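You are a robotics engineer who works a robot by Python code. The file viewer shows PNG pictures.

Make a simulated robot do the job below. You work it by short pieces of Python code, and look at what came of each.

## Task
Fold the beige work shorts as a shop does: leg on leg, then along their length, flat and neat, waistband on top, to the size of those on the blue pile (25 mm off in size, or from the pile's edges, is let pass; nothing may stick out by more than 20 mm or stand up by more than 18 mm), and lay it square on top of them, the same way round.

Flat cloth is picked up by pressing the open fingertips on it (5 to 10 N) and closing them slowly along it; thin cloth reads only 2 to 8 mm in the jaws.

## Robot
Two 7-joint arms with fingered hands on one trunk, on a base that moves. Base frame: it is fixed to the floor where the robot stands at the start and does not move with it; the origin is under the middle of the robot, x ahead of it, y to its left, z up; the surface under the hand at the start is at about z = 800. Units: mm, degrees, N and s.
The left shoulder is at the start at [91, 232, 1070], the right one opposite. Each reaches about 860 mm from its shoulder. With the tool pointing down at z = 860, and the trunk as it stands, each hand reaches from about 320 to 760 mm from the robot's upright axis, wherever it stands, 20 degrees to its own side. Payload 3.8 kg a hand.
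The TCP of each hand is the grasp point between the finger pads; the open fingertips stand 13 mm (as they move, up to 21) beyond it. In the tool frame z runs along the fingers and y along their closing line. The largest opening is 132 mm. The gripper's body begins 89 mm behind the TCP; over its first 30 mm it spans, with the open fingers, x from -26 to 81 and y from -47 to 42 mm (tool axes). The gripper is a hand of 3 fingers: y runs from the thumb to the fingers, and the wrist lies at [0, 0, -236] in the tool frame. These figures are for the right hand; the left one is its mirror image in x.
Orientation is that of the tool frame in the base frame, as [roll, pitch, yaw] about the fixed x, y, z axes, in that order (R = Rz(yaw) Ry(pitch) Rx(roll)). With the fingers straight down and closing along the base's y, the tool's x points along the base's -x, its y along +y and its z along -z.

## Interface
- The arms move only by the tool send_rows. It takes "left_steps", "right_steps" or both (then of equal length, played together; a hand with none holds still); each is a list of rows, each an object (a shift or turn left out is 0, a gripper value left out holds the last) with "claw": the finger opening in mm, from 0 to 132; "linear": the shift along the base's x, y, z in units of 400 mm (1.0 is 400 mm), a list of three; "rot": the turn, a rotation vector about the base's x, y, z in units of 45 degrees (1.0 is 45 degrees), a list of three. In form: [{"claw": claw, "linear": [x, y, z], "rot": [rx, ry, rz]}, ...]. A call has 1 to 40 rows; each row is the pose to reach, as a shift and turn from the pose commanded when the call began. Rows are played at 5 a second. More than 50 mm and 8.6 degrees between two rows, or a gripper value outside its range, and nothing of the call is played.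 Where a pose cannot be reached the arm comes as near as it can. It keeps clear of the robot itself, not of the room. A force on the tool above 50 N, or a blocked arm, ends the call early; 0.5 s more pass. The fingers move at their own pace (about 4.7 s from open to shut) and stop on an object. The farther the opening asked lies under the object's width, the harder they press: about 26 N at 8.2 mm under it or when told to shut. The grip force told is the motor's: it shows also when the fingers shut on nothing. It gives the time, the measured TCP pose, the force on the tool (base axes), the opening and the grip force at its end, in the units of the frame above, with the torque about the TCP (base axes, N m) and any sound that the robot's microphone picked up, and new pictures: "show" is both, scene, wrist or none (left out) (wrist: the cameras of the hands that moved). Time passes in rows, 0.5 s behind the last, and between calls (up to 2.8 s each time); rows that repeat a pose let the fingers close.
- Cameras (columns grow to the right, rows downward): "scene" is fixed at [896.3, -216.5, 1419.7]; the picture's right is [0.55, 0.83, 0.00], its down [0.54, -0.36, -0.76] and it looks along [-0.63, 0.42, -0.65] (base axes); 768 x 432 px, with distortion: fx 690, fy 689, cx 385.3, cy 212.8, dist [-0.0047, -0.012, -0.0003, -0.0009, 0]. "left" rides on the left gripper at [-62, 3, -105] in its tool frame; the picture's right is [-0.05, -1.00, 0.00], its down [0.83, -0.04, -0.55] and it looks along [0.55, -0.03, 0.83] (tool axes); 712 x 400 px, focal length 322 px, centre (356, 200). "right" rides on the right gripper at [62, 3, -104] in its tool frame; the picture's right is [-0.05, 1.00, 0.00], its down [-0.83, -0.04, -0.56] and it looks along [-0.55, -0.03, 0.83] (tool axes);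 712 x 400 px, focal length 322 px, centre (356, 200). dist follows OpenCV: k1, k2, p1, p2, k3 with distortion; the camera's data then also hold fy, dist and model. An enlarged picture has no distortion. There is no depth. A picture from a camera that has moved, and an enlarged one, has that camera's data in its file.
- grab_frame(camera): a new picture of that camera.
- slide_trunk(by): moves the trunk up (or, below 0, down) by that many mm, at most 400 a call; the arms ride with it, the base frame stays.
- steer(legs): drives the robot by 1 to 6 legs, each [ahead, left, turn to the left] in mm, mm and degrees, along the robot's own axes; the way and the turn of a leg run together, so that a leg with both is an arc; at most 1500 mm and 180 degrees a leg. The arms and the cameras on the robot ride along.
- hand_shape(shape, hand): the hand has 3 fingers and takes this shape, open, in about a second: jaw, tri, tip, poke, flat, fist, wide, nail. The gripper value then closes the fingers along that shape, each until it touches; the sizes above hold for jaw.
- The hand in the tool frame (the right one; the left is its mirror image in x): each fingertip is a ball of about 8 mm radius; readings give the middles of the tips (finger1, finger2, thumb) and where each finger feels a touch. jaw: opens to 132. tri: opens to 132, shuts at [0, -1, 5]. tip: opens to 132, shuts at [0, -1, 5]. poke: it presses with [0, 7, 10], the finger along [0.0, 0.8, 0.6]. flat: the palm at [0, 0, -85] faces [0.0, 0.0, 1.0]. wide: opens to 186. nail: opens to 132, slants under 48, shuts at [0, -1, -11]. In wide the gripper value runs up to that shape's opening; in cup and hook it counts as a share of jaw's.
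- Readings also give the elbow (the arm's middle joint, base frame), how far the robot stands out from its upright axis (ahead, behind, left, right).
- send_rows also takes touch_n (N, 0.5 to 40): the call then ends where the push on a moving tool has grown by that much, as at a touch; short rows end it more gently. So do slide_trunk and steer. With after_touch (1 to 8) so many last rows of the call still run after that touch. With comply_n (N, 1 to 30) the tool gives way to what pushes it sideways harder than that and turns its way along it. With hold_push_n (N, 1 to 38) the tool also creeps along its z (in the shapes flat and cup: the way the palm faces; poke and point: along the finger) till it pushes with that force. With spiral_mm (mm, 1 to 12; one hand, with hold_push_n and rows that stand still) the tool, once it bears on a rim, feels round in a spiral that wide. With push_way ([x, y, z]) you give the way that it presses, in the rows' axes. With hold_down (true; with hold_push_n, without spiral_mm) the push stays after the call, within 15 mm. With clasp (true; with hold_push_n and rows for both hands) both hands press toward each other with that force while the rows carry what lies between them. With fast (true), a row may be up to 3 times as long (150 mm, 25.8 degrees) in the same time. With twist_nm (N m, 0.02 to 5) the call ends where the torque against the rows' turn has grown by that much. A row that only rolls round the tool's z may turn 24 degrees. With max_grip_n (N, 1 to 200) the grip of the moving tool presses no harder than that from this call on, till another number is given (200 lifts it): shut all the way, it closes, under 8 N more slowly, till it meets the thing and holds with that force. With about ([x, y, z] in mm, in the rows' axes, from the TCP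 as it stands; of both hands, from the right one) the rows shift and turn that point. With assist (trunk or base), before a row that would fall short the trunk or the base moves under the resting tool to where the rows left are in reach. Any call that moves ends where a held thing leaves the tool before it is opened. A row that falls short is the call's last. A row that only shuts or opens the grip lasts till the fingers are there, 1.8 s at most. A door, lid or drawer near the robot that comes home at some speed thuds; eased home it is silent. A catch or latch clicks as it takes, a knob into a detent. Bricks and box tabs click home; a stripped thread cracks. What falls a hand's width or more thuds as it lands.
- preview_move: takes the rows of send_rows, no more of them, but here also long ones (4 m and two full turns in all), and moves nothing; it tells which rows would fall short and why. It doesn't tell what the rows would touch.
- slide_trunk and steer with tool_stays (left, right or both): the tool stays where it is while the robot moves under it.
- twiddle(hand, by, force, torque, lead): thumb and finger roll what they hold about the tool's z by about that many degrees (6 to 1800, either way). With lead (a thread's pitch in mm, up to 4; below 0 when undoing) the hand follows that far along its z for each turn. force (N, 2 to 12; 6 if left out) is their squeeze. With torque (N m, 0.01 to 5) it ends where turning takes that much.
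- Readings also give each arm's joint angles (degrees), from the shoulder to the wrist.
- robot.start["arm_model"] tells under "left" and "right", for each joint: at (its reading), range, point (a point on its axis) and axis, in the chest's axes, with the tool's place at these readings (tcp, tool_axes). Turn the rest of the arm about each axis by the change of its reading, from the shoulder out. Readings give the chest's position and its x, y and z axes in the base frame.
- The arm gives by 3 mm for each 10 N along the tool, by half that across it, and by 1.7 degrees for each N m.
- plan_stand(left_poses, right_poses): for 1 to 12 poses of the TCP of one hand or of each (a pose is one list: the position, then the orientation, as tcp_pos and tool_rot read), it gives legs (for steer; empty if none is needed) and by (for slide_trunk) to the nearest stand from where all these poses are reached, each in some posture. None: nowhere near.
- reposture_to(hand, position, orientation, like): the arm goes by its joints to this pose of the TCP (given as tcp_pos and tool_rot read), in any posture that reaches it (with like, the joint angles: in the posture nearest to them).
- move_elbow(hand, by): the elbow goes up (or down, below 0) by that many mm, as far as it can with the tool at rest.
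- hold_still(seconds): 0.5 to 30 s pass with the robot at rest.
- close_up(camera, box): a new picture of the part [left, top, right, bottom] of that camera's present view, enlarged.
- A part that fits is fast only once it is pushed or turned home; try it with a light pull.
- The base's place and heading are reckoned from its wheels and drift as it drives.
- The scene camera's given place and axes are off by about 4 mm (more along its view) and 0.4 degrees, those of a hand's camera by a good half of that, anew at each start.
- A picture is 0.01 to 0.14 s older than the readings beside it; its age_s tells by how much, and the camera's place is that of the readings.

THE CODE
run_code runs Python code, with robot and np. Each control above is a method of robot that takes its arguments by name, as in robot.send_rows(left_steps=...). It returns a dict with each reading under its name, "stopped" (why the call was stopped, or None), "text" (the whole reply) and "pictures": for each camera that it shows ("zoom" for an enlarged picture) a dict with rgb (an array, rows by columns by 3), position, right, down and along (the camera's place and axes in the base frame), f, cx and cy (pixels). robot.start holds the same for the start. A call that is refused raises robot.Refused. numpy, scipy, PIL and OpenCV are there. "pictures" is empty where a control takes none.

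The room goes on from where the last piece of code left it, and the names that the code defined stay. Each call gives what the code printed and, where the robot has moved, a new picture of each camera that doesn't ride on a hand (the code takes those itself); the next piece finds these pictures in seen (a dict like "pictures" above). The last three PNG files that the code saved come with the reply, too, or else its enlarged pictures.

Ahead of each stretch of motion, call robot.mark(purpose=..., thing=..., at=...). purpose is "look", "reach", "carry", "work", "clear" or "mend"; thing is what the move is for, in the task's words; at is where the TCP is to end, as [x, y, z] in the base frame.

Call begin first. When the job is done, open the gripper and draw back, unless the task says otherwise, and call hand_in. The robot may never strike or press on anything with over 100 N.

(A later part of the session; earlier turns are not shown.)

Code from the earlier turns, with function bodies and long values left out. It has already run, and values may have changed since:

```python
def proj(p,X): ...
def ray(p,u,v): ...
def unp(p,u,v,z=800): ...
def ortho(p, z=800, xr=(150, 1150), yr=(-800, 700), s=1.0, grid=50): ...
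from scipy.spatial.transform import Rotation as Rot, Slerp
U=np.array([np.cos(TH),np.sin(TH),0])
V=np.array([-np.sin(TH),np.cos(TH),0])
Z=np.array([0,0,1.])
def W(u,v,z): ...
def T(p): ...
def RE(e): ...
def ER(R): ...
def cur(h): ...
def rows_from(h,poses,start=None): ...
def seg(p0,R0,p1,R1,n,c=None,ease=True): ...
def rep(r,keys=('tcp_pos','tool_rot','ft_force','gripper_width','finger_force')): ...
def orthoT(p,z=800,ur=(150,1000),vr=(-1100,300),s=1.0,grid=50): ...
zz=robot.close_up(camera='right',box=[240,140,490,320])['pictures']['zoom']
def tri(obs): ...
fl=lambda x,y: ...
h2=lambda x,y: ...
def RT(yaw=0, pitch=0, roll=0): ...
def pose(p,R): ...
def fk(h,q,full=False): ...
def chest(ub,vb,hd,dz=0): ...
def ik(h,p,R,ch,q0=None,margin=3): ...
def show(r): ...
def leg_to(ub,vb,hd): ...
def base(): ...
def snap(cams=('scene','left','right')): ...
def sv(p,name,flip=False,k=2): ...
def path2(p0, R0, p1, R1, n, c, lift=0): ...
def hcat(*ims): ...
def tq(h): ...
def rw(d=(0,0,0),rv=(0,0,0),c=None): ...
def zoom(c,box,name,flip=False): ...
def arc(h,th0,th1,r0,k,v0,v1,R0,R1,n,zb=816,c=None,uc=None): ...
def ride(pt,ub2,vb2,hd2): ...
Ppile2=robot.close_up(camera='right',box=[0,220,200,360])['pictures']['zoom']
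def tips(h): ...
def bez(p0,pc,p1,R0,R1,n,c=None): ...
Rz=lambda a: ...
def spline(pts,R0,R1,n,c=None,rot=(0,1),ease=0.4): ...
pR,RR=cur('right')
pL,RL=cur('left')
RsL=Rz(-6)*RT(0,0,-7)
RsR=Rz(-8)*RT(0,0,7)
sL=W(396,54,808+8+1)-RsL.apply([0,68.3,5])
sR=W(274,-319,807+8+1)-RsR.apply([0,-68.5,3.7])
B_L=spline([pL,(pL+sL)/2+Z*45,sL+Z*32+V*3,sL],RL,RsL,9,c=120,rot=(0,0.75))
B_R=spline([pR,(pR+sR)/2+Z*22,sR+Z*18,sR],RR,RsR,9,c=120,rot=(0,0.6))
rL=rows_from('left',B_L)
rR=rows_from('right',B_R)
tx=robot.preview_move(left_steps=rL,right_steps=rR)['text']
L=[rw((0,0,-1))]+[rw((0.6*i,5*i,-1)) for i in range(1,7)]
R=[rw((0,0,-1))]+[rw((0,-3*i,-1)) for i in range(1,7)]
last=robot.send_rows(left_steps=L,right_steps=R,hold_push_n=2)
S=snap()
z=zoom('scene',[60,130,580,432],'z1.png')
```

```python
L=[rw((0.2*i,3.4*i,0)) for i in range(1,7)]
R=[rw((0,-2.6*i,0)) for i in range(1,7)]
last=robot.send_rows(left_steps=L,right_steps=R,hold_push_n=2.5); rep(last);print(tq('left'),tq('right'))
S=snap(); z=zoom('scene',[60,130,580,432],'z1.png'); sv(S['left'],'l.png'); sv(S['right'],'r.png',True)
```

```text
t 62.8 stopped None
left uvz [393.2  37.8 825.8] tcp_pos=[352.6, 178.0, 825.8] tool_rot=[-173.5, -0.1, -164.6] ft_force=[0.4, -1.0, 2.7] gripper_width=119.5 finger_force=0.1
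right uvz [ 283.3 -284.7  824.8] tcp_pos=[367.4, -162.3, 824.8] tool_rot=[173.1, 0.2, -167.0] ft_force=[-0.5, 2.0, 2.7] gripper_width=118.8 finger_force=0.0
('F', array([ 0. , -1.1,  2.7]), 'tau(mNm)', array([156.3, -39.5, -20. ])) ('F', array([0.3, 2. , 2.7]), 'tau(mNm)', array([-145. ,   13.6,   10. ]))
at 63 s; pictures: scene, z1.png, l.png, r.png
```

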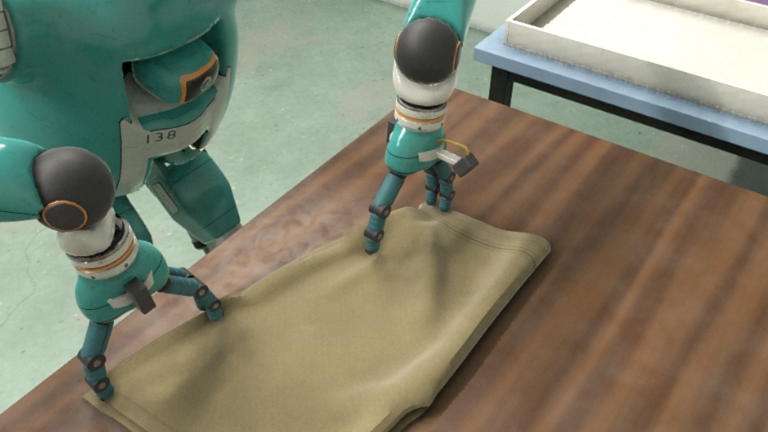

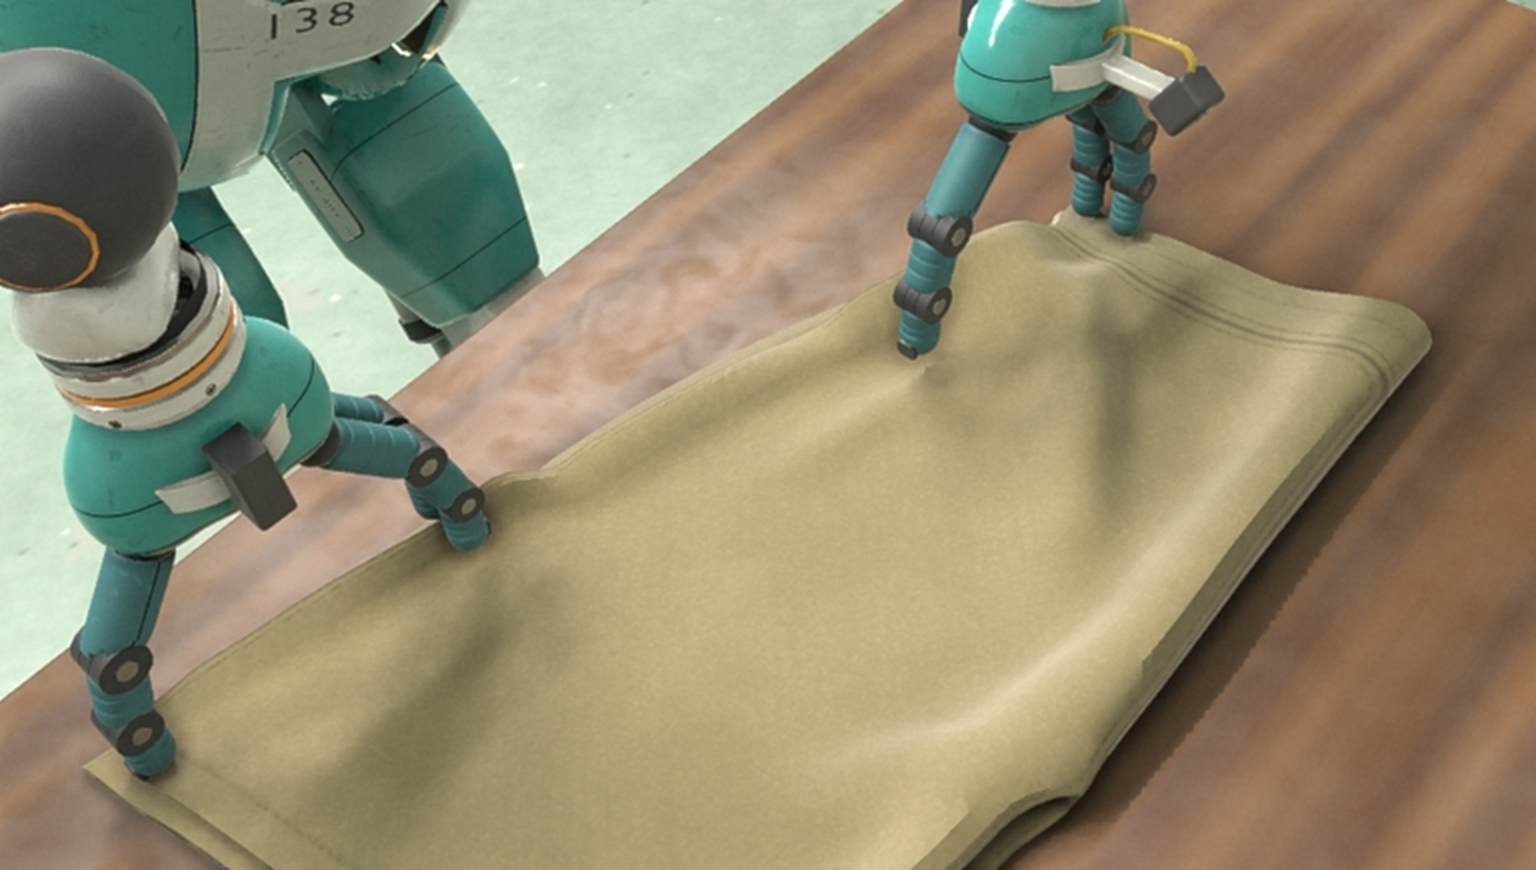

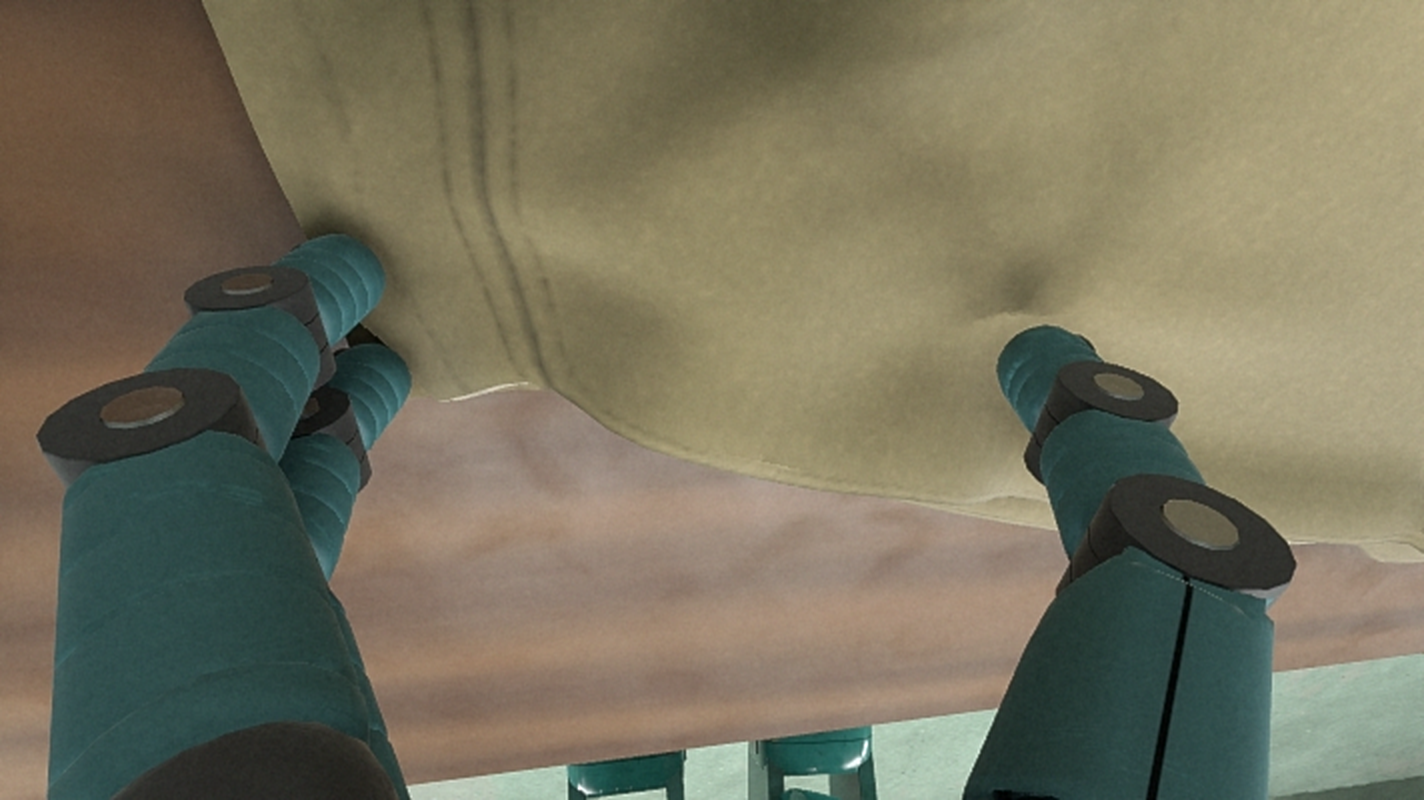

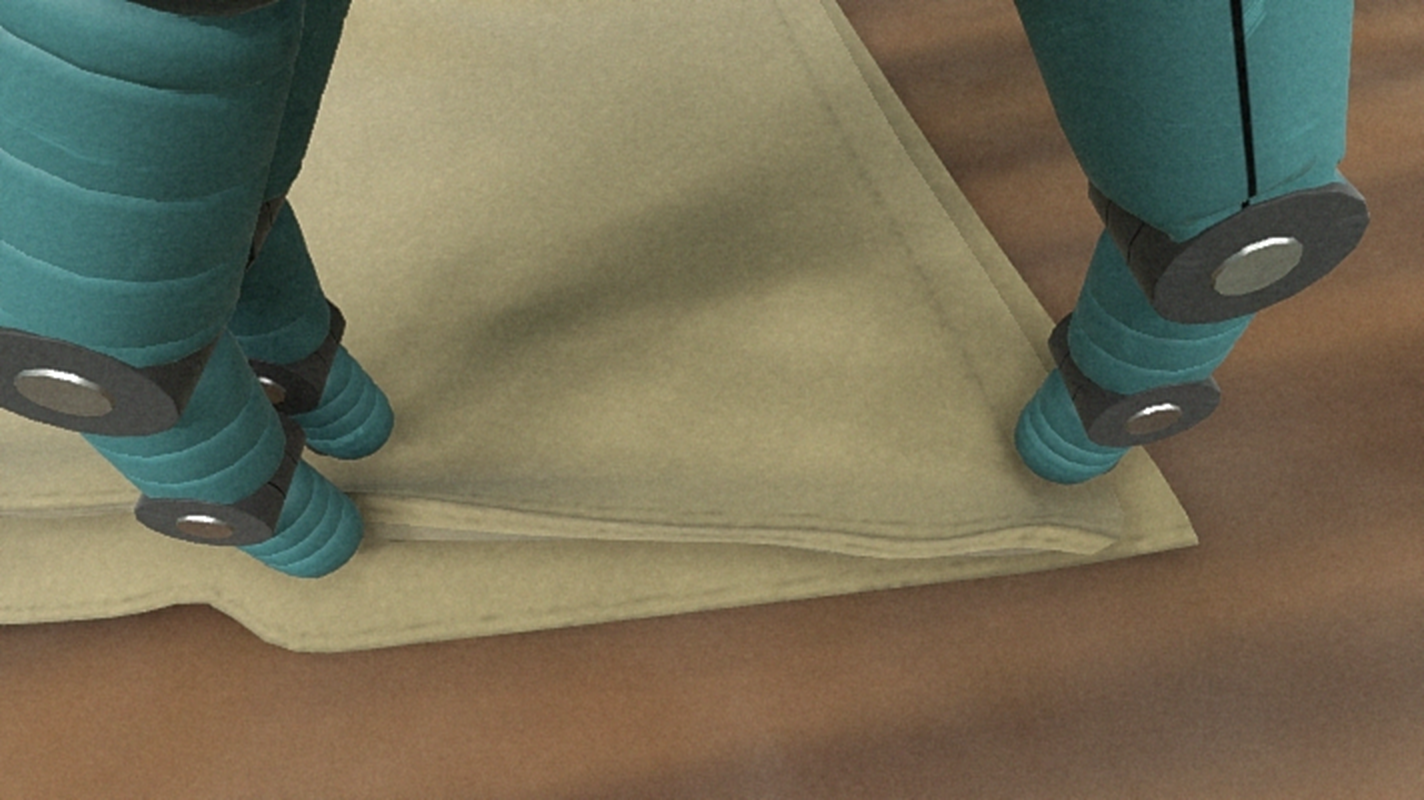

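```python
pts={'waist far':((716,112),(864,66)),'waist near':((1020,267),(1316,372)),'waist seam near':((968,306),(1212,392)),'fold near top':((732,716),(708,660)),
'hem top leg':((1126,451),(1424,626)),'lower waist near':((1020,292),(1282,418)),'lower hem':((1128,522),(1362,728)),'table corner':((849,38),(1084,62))}
for n,(a,b) in pts.items():
    X,e=tri([(zz,*fl(*a)),(Ppile2,*fl(*b))]); print(n,T(X),e)
for zt in (828,834):
  print(zt)
  for n,a in {'fold far':(251,346),'waist far':(716,112),'waist near':(1020,267),'fold near':(732,716),'hem top':(1126,451),'hem low':(1148,494)}.items(): print('  ',n,T(unp(zz,*fl(*a),z=zt)))
orthoT(z,z=810,ur=(220,620),vr=(-400,200),s=2.3,grid=25).save('o3.png')
```

```text
waist far [ 886.1 -941.4  826.5] [2.1, 2.1]
waist near [ 694.8 -935.   826.1] [2.4, 2.4]
waist seam near [ 693.6 -898.3  825.1] [3.3, 3.3]
fold near top [ 613.3 -674.   828.7] [2.8, 2.8]
hem top leg [ 596.  -866.2  824.6] [2.3, 2.3]
lower waist near [ 696.5 -941.2  809. ] [2.6, 2.6]
lower hem [ 583.5 -855.5  803.4] [2.5, 2.5]
table corner [  922.5 -1087.    801.7] [2.8, 2.8]
828
   fold far [ 890.9 -675.4  828. ]
   waist far [ 887.  -939.9  828. ]
   waist near [ 695.9 -932.4  828. ]
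   fold near [ 616.6 -673.7  828. ]
   hem top [ 596.5 -861.9  828. ]
   hem low [ 577.8 -847.5  828. ]
834
   fold far [ 882.9 -672.1  834. ]
   waist far [ 879.1 -932.1  834. ]
   waist near [ 691.2 -924.7  834. ]
   fold near [ 613.2 -670.4  834. ]
   hem top [ 593.5 -855.4  834. ]
   hem low [ 575.1 -841.3  834. ]
at 63 s; pictures: o3.png
```

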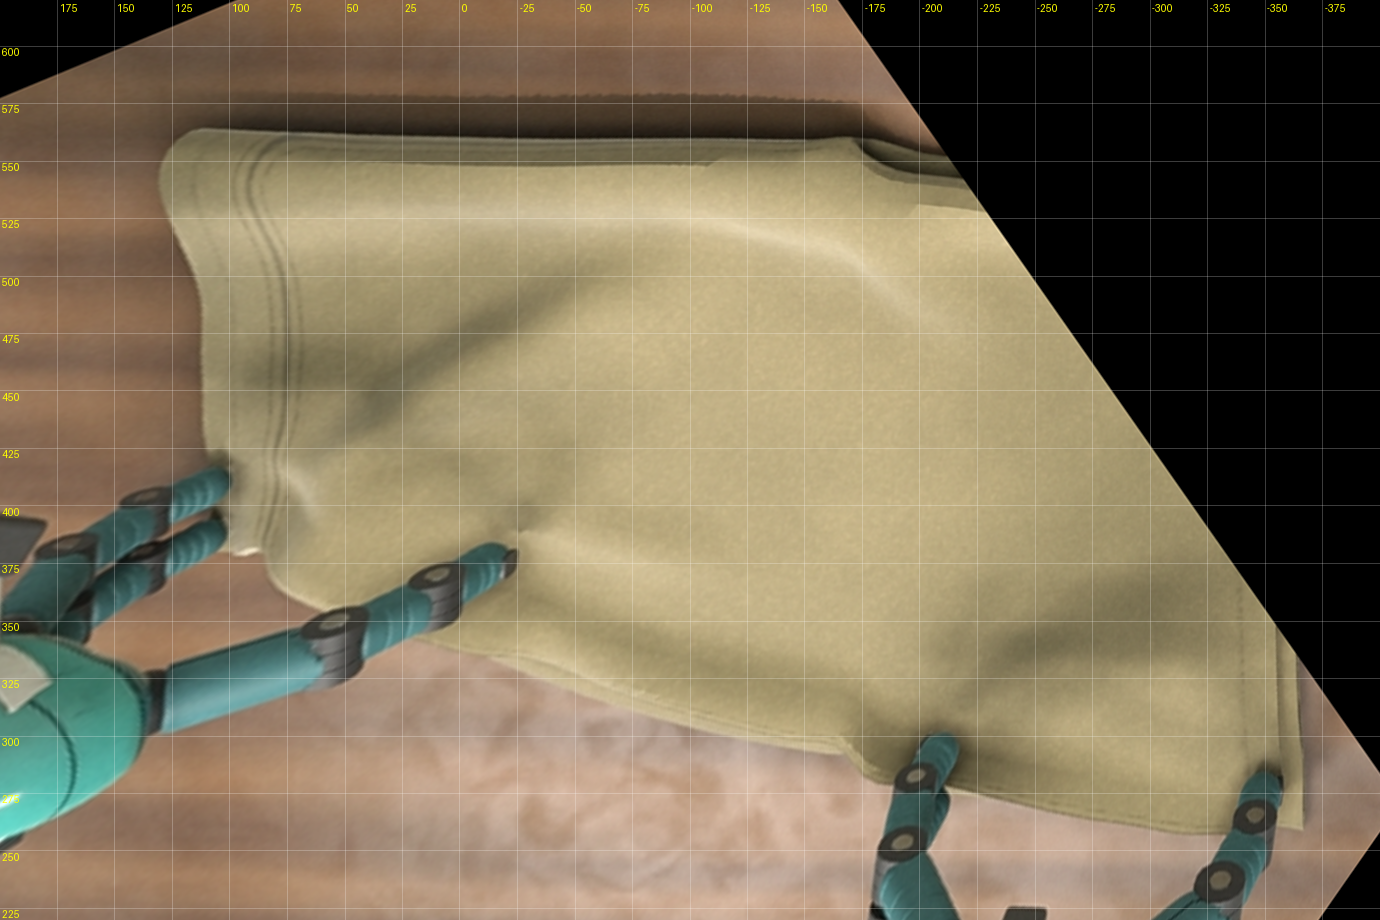

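```python
qR0=[137,68.8,-100,91.5,105,-76,-36.7]; qL0=[136,34.8,-99.6,60.9,-70,83.6,-49]
def chk(st,items):
    ch=chest(*st); s=''
    for h,g,Rg in items:
        q,e,ea=ik(h,g,Rg,ch,qR0 if h=='right' else qL0); s+=f' | {h[0]} j2={q[1]:.0f} el={q[3]:.0f} j6={q[5]:.0f} e={e:.0f}'
    return s
items=[('left',W(522,72,820),RT()),('right',W(400,72,820),RT()),('left',W(522,-165,1040),RT(0,0,10)),('right',W(400,-165,1040),RT(0,0,10)),('left',W(522,-390,850),RT(0,0,40)),('right',W(400,-390,850),RT(0,0,40))]
for st in [(60,-130,-20),(60,-170,-20),(60,-170,-10),(60,-200,-10),(30,-150,-20),(60,-100,-30)]: print(st,chk(st,items))
r=robot.plan_stand(left_poses=[pose(g,Rg) for h,g,Rg in items if h=='left'],right_poses=[pose(g,Rg) for h,g,Rg in items if h=='right']); print(r['text'])
```

```text
(60, -130, -20)  | l j2=110 el=134 j6=73 e=0 | r j2=-15 el=62 j6=-74 e=0 | l j2=59 el=100 j6=96 e=0 | r j2=42 el=105 j6=-77 e=0 | l j2=-15 el=11 j6=112 e=22 | r j2=85 el=118 j6=-53 e=0
(60, -170, -20)  | l j2=117 el=133 j6=74 e=0 | r j2=-20 el=55 j6=-72 e=7 | l j2=66 el=106 j6=97 e=0 | r j2=36 el=100 j6=-76 e=0 | l j2=-11 el=18 j6=112 e=5 | r j2=81 el=122 j6=-49 e=0
(60, -170, -10)  | l j2=98 el=127 j6=71 e=0 | r j2=-12 el=60 j6=-74 e=0 | l j2=53 el=95 j6=95 e=0 | r j2=46 el=109 j6=-75 e=0 | l j2=-20 el=11 j6=112 e=24 | r j2=97 el=130 j6=-45 e=0
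(60, -200, -10)  | l j2=103 el=126 j6=71 e=0 | r j2=-20 el=47 j6=-78 e=0 | l j2=58 el=100 j6=96 e=0 | r j2=41 el=105 j6=-74 e=0 | l j2=-20 el=13 j6=112 e=11 | r j2=93 el=132 j6=-41 e=0
(30, -150, -20)  | l j2=110 el=128 j6=73 e=0 | r j2=-20 el=49 j6=-76 e=3 | l j2=62 el=97 j6=98 e=0 | r j2=37 el=96 j6=-78 e=0 | l j2=-11 el=11 j6=112 e=20 | r j2=79 el=114 j6=-54 e=0
(60, -100, -30)  | l j2=123 el=141 j6=75 e=0 | r j2=-19 el=61 j6=-74 e=0 | l j2=68 el=105 j6=97 e=0 | r j2=36 el=99 j6=-79 e=0 | l j2=-6 el=16 j6=112 e=15 | r j2=71 el=105 j6=-62 e=0
legs: None
by: None
at 63 s; pictures: scene
```

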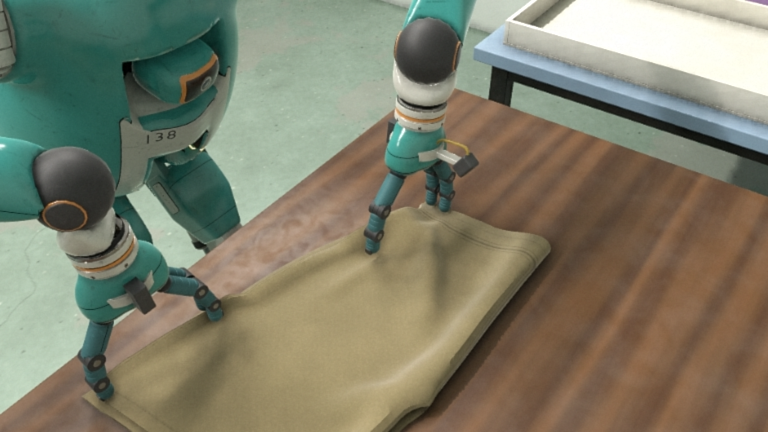

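```python
for st in [(40,-60,-15),(20,-60,-15),(40,-80,-10)]:
    st2=(st[0],st[1]-170,st[2])
    print(st,chk(st,items[:2])); 
    for pl in (0,12):
        print('   ',st2,chk(st2,[('left',W(522,-390,850),Rot.from_rotvec(U*np.radians(35))*RT(0,pl)),('right',W(400,-390,850),RT(0,0,35))]))
pR,RR=cur('right');pL,RL=cur('left')
stA=(30,-70,-14)
def unride(q,ub2,vb2,hd2):
    (ub,vb),hd=base(); a=np.radians(hd-hd2); d=np.array(q[:2])-[ub2,vb2]
    return W(ub+np.cos(a)*d[0]-np.sin(a)*d[1],vb+np.sin(a)*d[0]+np.cos(a)*d[1],q[2])
print(ride(pL,*stA),ride(pR,*stA),T(unride((522,60,890),*stA)),T(unride((400,-150,890),*stA)))
eL=pL+W(-5,25,70); eR=pR+W(-10,25,75)
B_L=spline([pL,pL+Z*25,eL],RL,RT(9.5,0),5,c=100); B_R=spline([pR,pR+Z*25,eR],RR,RT(9.5,0),5,c=100)
robot.mark(purpose='clear',thing='top leg of the beige work shorts',at=list(map(float,eL)))
last=robot.send_rows(left_steps=rows_from('left',B_L),right_steps=rows_from('right',B_R)); rep(last)
S=snap(); z=zoom('scene',[60,130,580,432],'z1.png'); zoom('scene',[390,170,570,290],'z2.png'); sv(S['right'],'r.png',True)
```

```text
(40, -60, -15)  | l j2=86 el=125 j6=69 e=0 | r j2=3 el=83 j6=-70 e=0
    (40, -230, -15)  | l j2=5 el=43 j6=108 e=0 | r j2=77 el=126 j6=-45 e=0
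    (40, -230, -15)  | l j2=7 el=58 j6=101 e=0 | r j2=77 el=126 j6=-45 e=0
(20, -60, -15)  | l j2=84 el=121 j6=69 e=0 | r j2=3 el=78 j6=-71 e=0
    (20, -230, -15)  | l j2=2 el=35 j6=110 e=0 | r j2=74 el=122 j6=-47 e=0
    (20, -230, -15)  | l j2=6 el=54 j6=101 e=0 | r j2=74 el=122 j6=-47 e=0
(40, -80, -10)  | l j2=81 el=121 j6=68 e=0 | r j2=5 el=83 j6=-69 e=0
    (40, -250, -10)  | l j2=0 el=41 j6=108 e=0 | r j2=81 el=131 j6=-44 e=0
    (40, -250, -10)  | l j2=4 el=57 j6=100 e=0 | r j2=81 el=131 j6=-44 e=0
[ 547.4 -140.1  825.8] [ 386.3 -440.4  824.8] [335.5 231.1 890. ] [249.4   4.  890. ]
t 64.5 stopped None
left uvz [388.4  62.3 895.3] tcp_pos=[339.2, 199.1, 895.3] tool_rot=[-179.8, -0.2, -149.0] ft_force=[-0.3, 0.2, 0.2] gripper_width=96.7 finger_force=0.1
right uvz [ 273.  -260.3  899.2] tcp_pos=[348.9, -143.4, 899.2] tool_rot=[179.8, -0.1, -148.7] ft_force=[0.2, -0.1, -0.1] gripper_width=98.6 finger_force=0.0
at 64 s; pictures: scene, z1.png, z2.png, r.png
```

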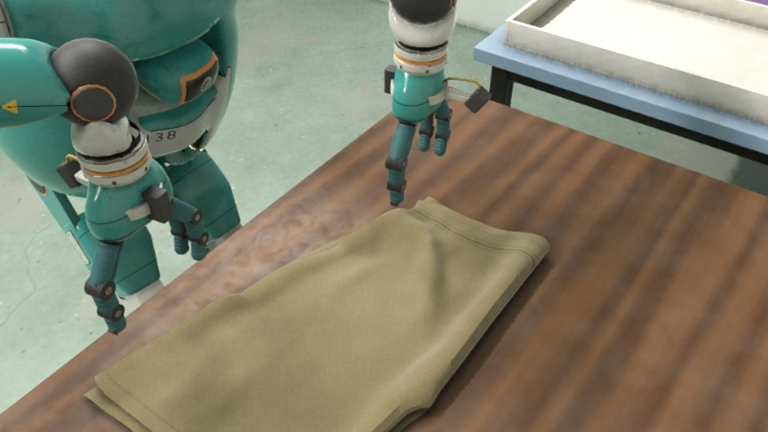

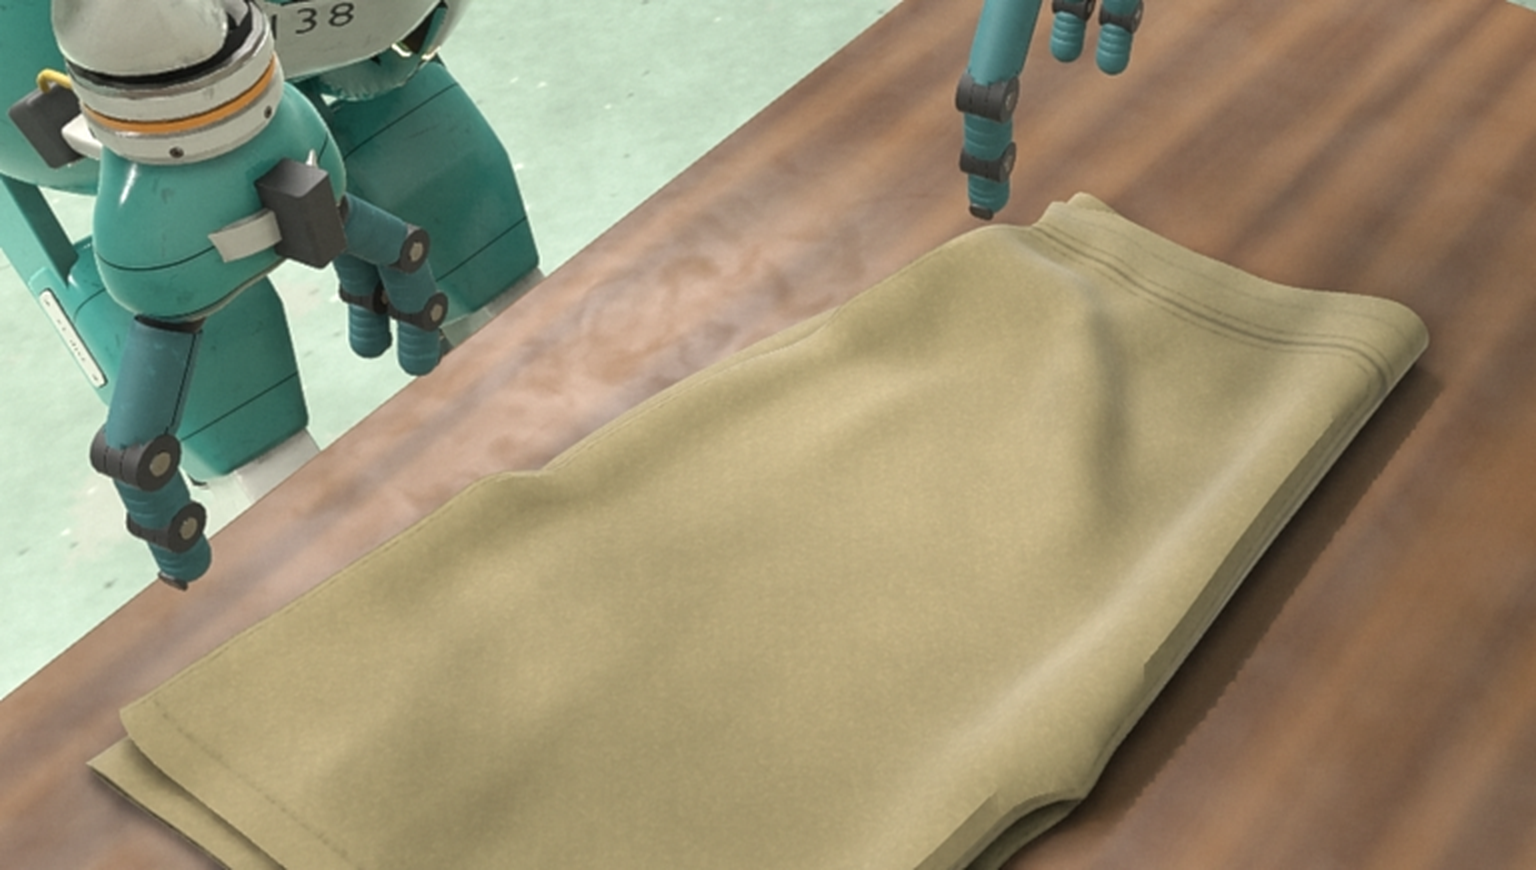

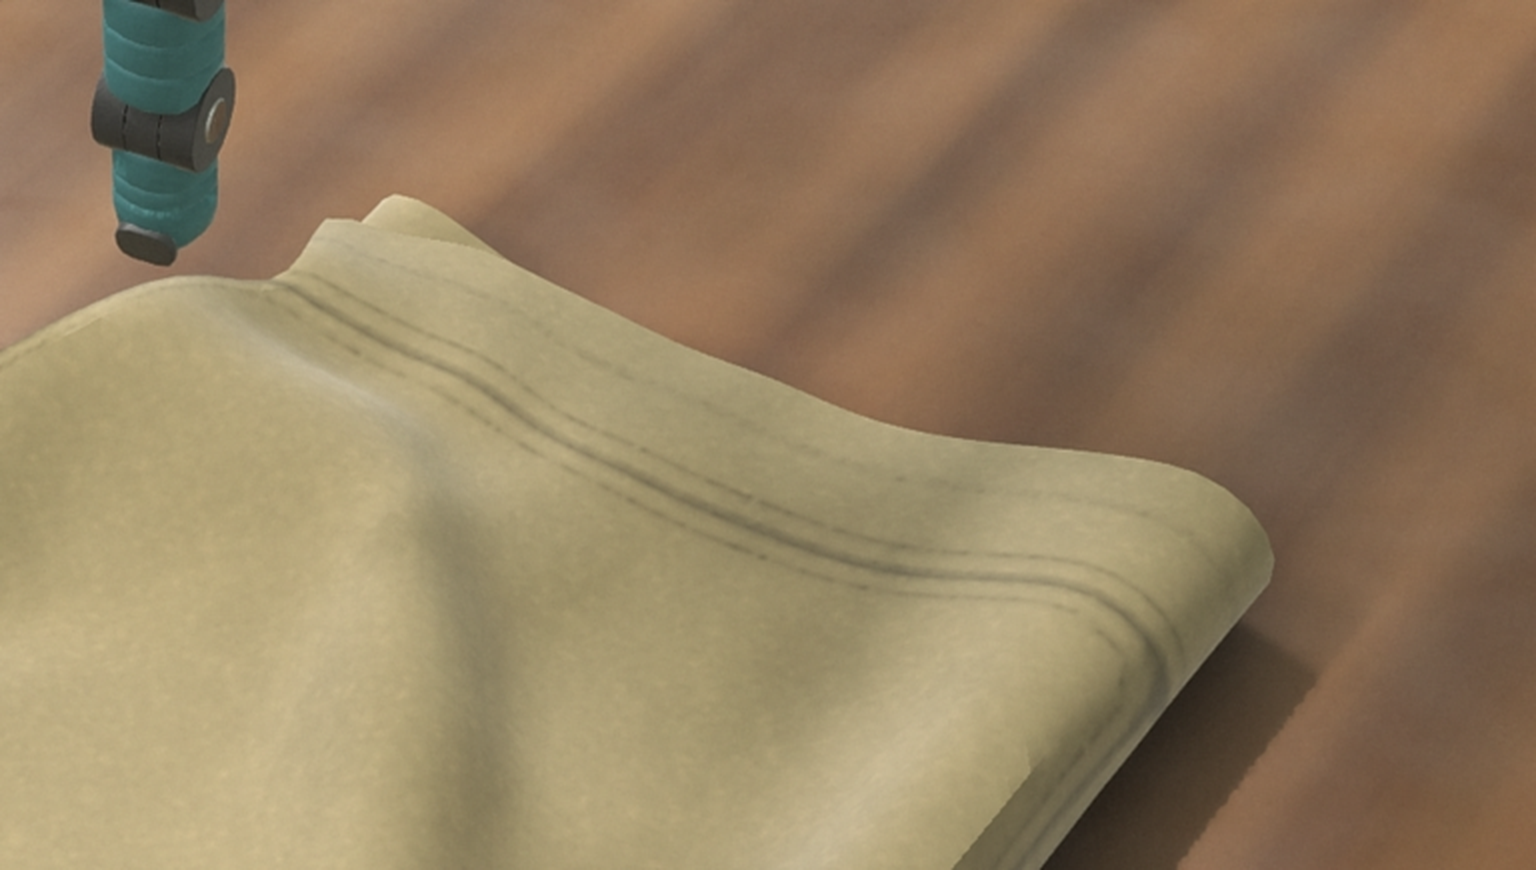

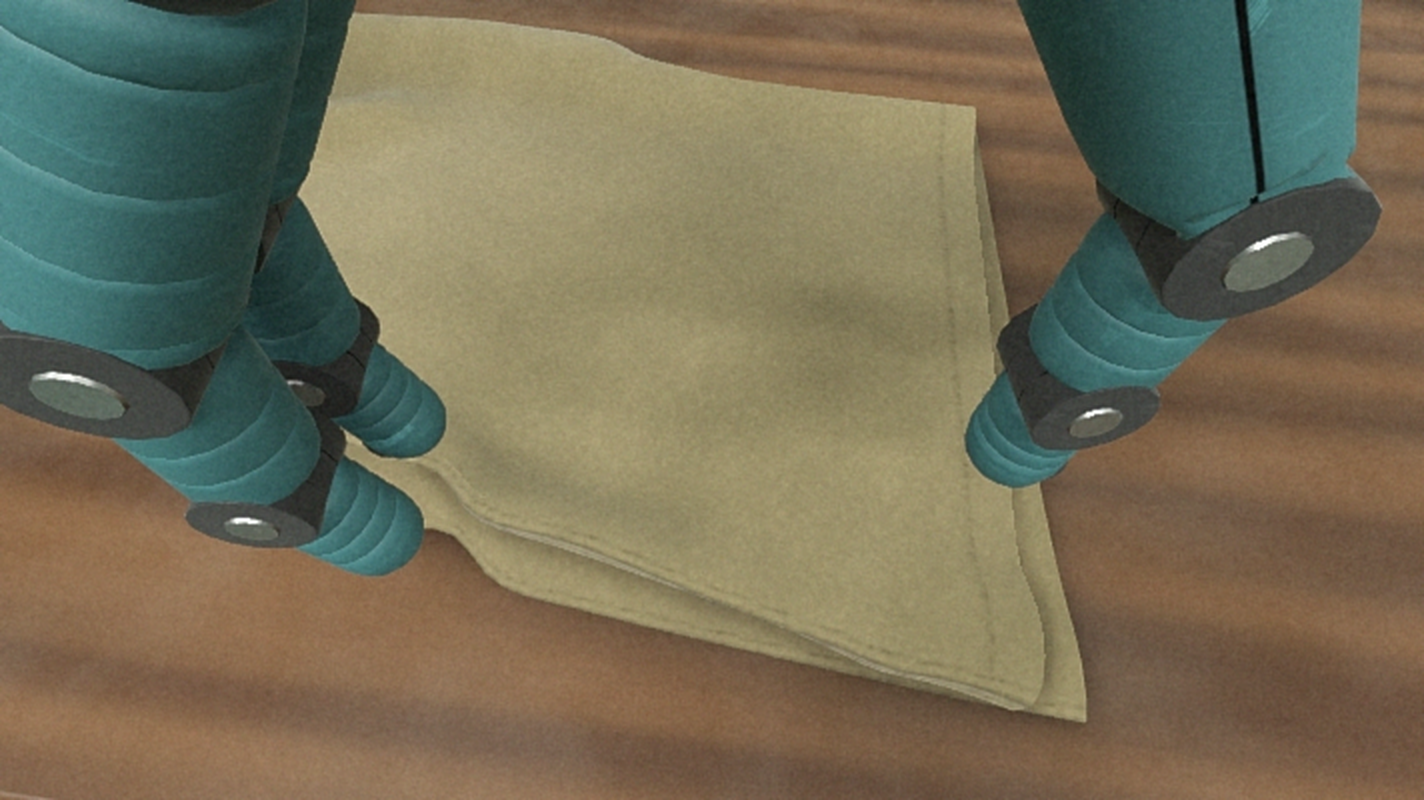

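```python
stA=(35,-75,-13)
lg=leg_to(*stA); print(lg)
robot.mark(purpose='reach',thing='centre fold and waistband of the beige work shorts',at=list(map(float,W(543,-105,830))))
last=robot.steer(legs=[lg]); rep(last); print(base())
S=snap(); sv(S['left'],'l.png')
z0=zoom('scene',[390,200,590,432],'z2.png')
orthoT(S['left'],z=815,ur=(330,620),vr=(-330,130),s=2.6,grid=25).save('o1.png')
```

```text
[176.86794762177016, -71.3639965576706, -8.399999999999999]
t 66.4 stopped None
left uvz [ 552.1 -111.   894.7] tcp_pos=[554.7, 97.1, 894.7] tool_rot=[-179.8, -0.2, -157.3] ft_force=[-0.2, 0.1, 0.2] gripper_width=97.2 finger_force=0.0
right uvz [ 391.9 -414.   898.3] tcp_pos=[515.5, -243.4, 898.3] tool_rot=[179.7, -0.1, -157.0] ft_force=[0.2, -0.7, 0.0] gripper_width=98.6 finger_force=0.1
(array([ 34.6, -77.7]), np.float64(-12.9))
at 66 s; pictures: scene, l.png, z2.png, o1.png
```

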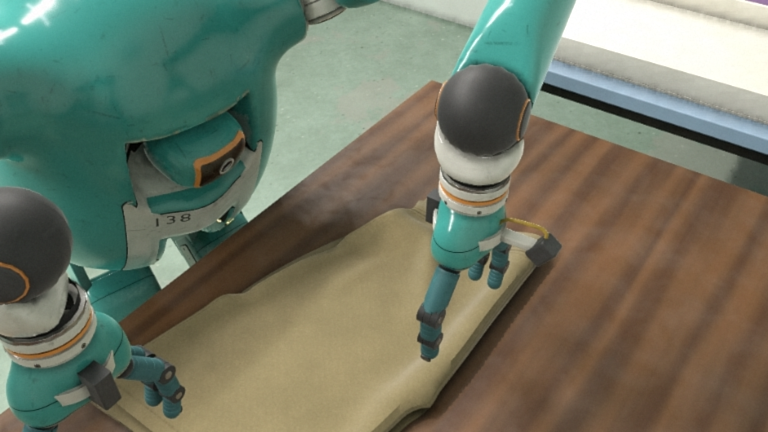

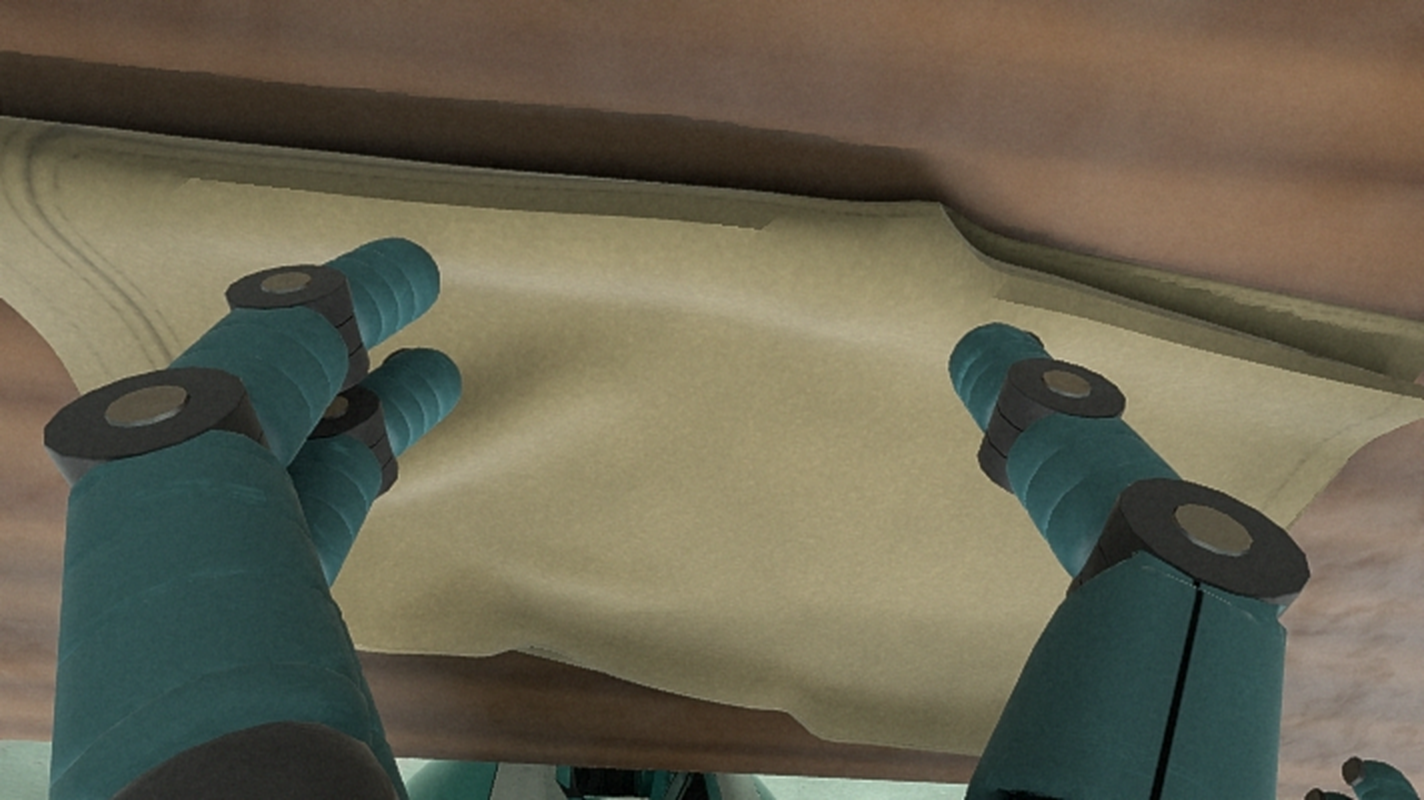

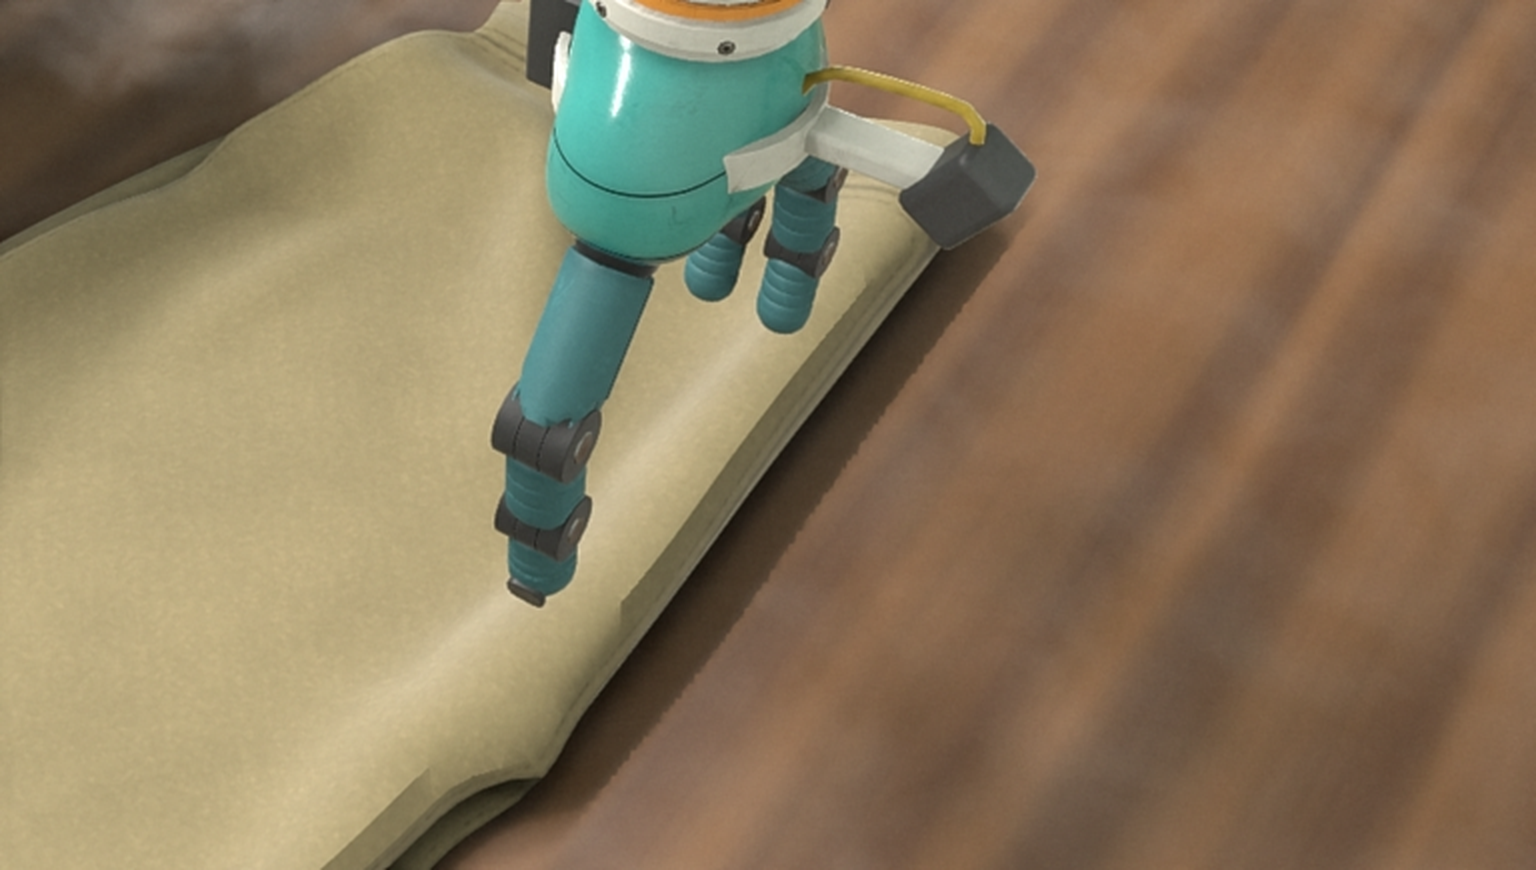

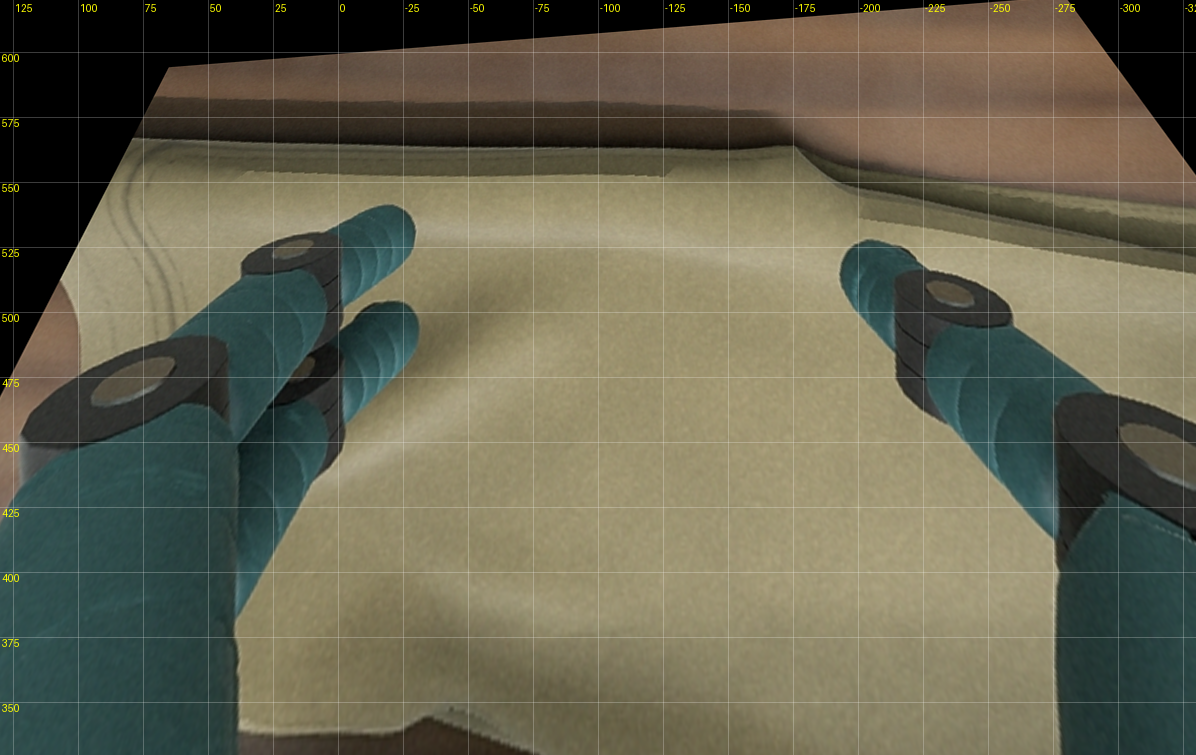

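```python
pR,RR=cur('right');pL,RL=cur('left')
RpL=RT(5,0,0.6); gL=W(544,-85,823)
eR=W(385,-200,900)
B_L=path2(pL,RL,gL,RpL,7,None); B_R=seg(pR,RR,eR,RT(0,0),7,c=55)
robot.mark(purpose='work',thing='press the centre fold of the beige work shorts',at=list(map(float,gL)))
last=robot.send_rows(left_steps=rows_from('left',B_L),right_steps=rows_from('right',B_R)); rep(last)
last=robot.send_rows(left_steps=[rw()]*4,hold_push_n=8); rep(last); print(tq('left'))
S=snap(); sv(S['left'],'l1.png')
pL,RL=cur('left')
eL=W(538,-25,880)
B_L=spline([pL,pL+Z*30+V*5,eL],RL,RT(2,0),5,c=None)
last=robot.send_rows(left_steps=rows_from('left',B_L)); rep(last)
S=snap(); sv(S['left'],'l.png')
orthoT(S['left'],z=815,ur=(330,620),vr=(-330,130),s=2.6,grid=25).save('o1.png')
```

```text
t 68.2 stopped None
left uvz [543.1 -85.2 823.7] tcp_pos=[537.0, 117.9, 823.7] tool_rot=[179.4, 0.0, -153.4] ft_force=[-0.7, -0.1, 2.4] gripper_width=97.2 finger_force=0.1
right uvz [ 384.6 -199.4  900.1] tcp_pos=[430.8, -46.1, 900.1] tool_rot=[-179.8, 0.0, -158.7] ft_force=[0.0, -0.4, -0.3] gripper_width=54.5 finger_force=0.1
t 69.3 stopped None
left uvz [543.9 -85.2 819.1] tcp_pos=[537.7, 118.2, 819.1] tool_rot=[179.6, 0.1, -153.6] ft_force=[-1.2, 0.6, 5.9] gripper_width=98.6 finger_force=0.0
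right uvz [ 384.4 -199.9  900.2] tcp_pos=[430.8, -46.6, 900.2] tool_rot=[180.0, 0.1, -158.6] ft_force=[0.2, -0.4, -0.1] gripper_width=54.5 finger_force=0.1
('F', array([-0.9,  1. ,  5.9]), 'tau(mNm)', array([-133.6,  -12.3,   30. ]))
t 70.9 stopped None
left uvz [537.8 -25.3 878.4] tcp_pos=[510.2, 171.8, 878.4] tool_rot=[-179.9, -0.1, -156.8] ft_force=[-0.2, -0.1, 0.3] gripper_width=99.6 finger_force=0.0
right uvz [ 384.8 -200.1  900.1] tcp_pos=[431.2, -46.6, 900.1] tool_rot=[180.0, 0.0, -158.7] ft_force=[0.2, -0.2, -0.2] gripper_width=54.5 finger_force=0.1
at 71 s; pictures: scene, l1.png, l.png, o1.png
```

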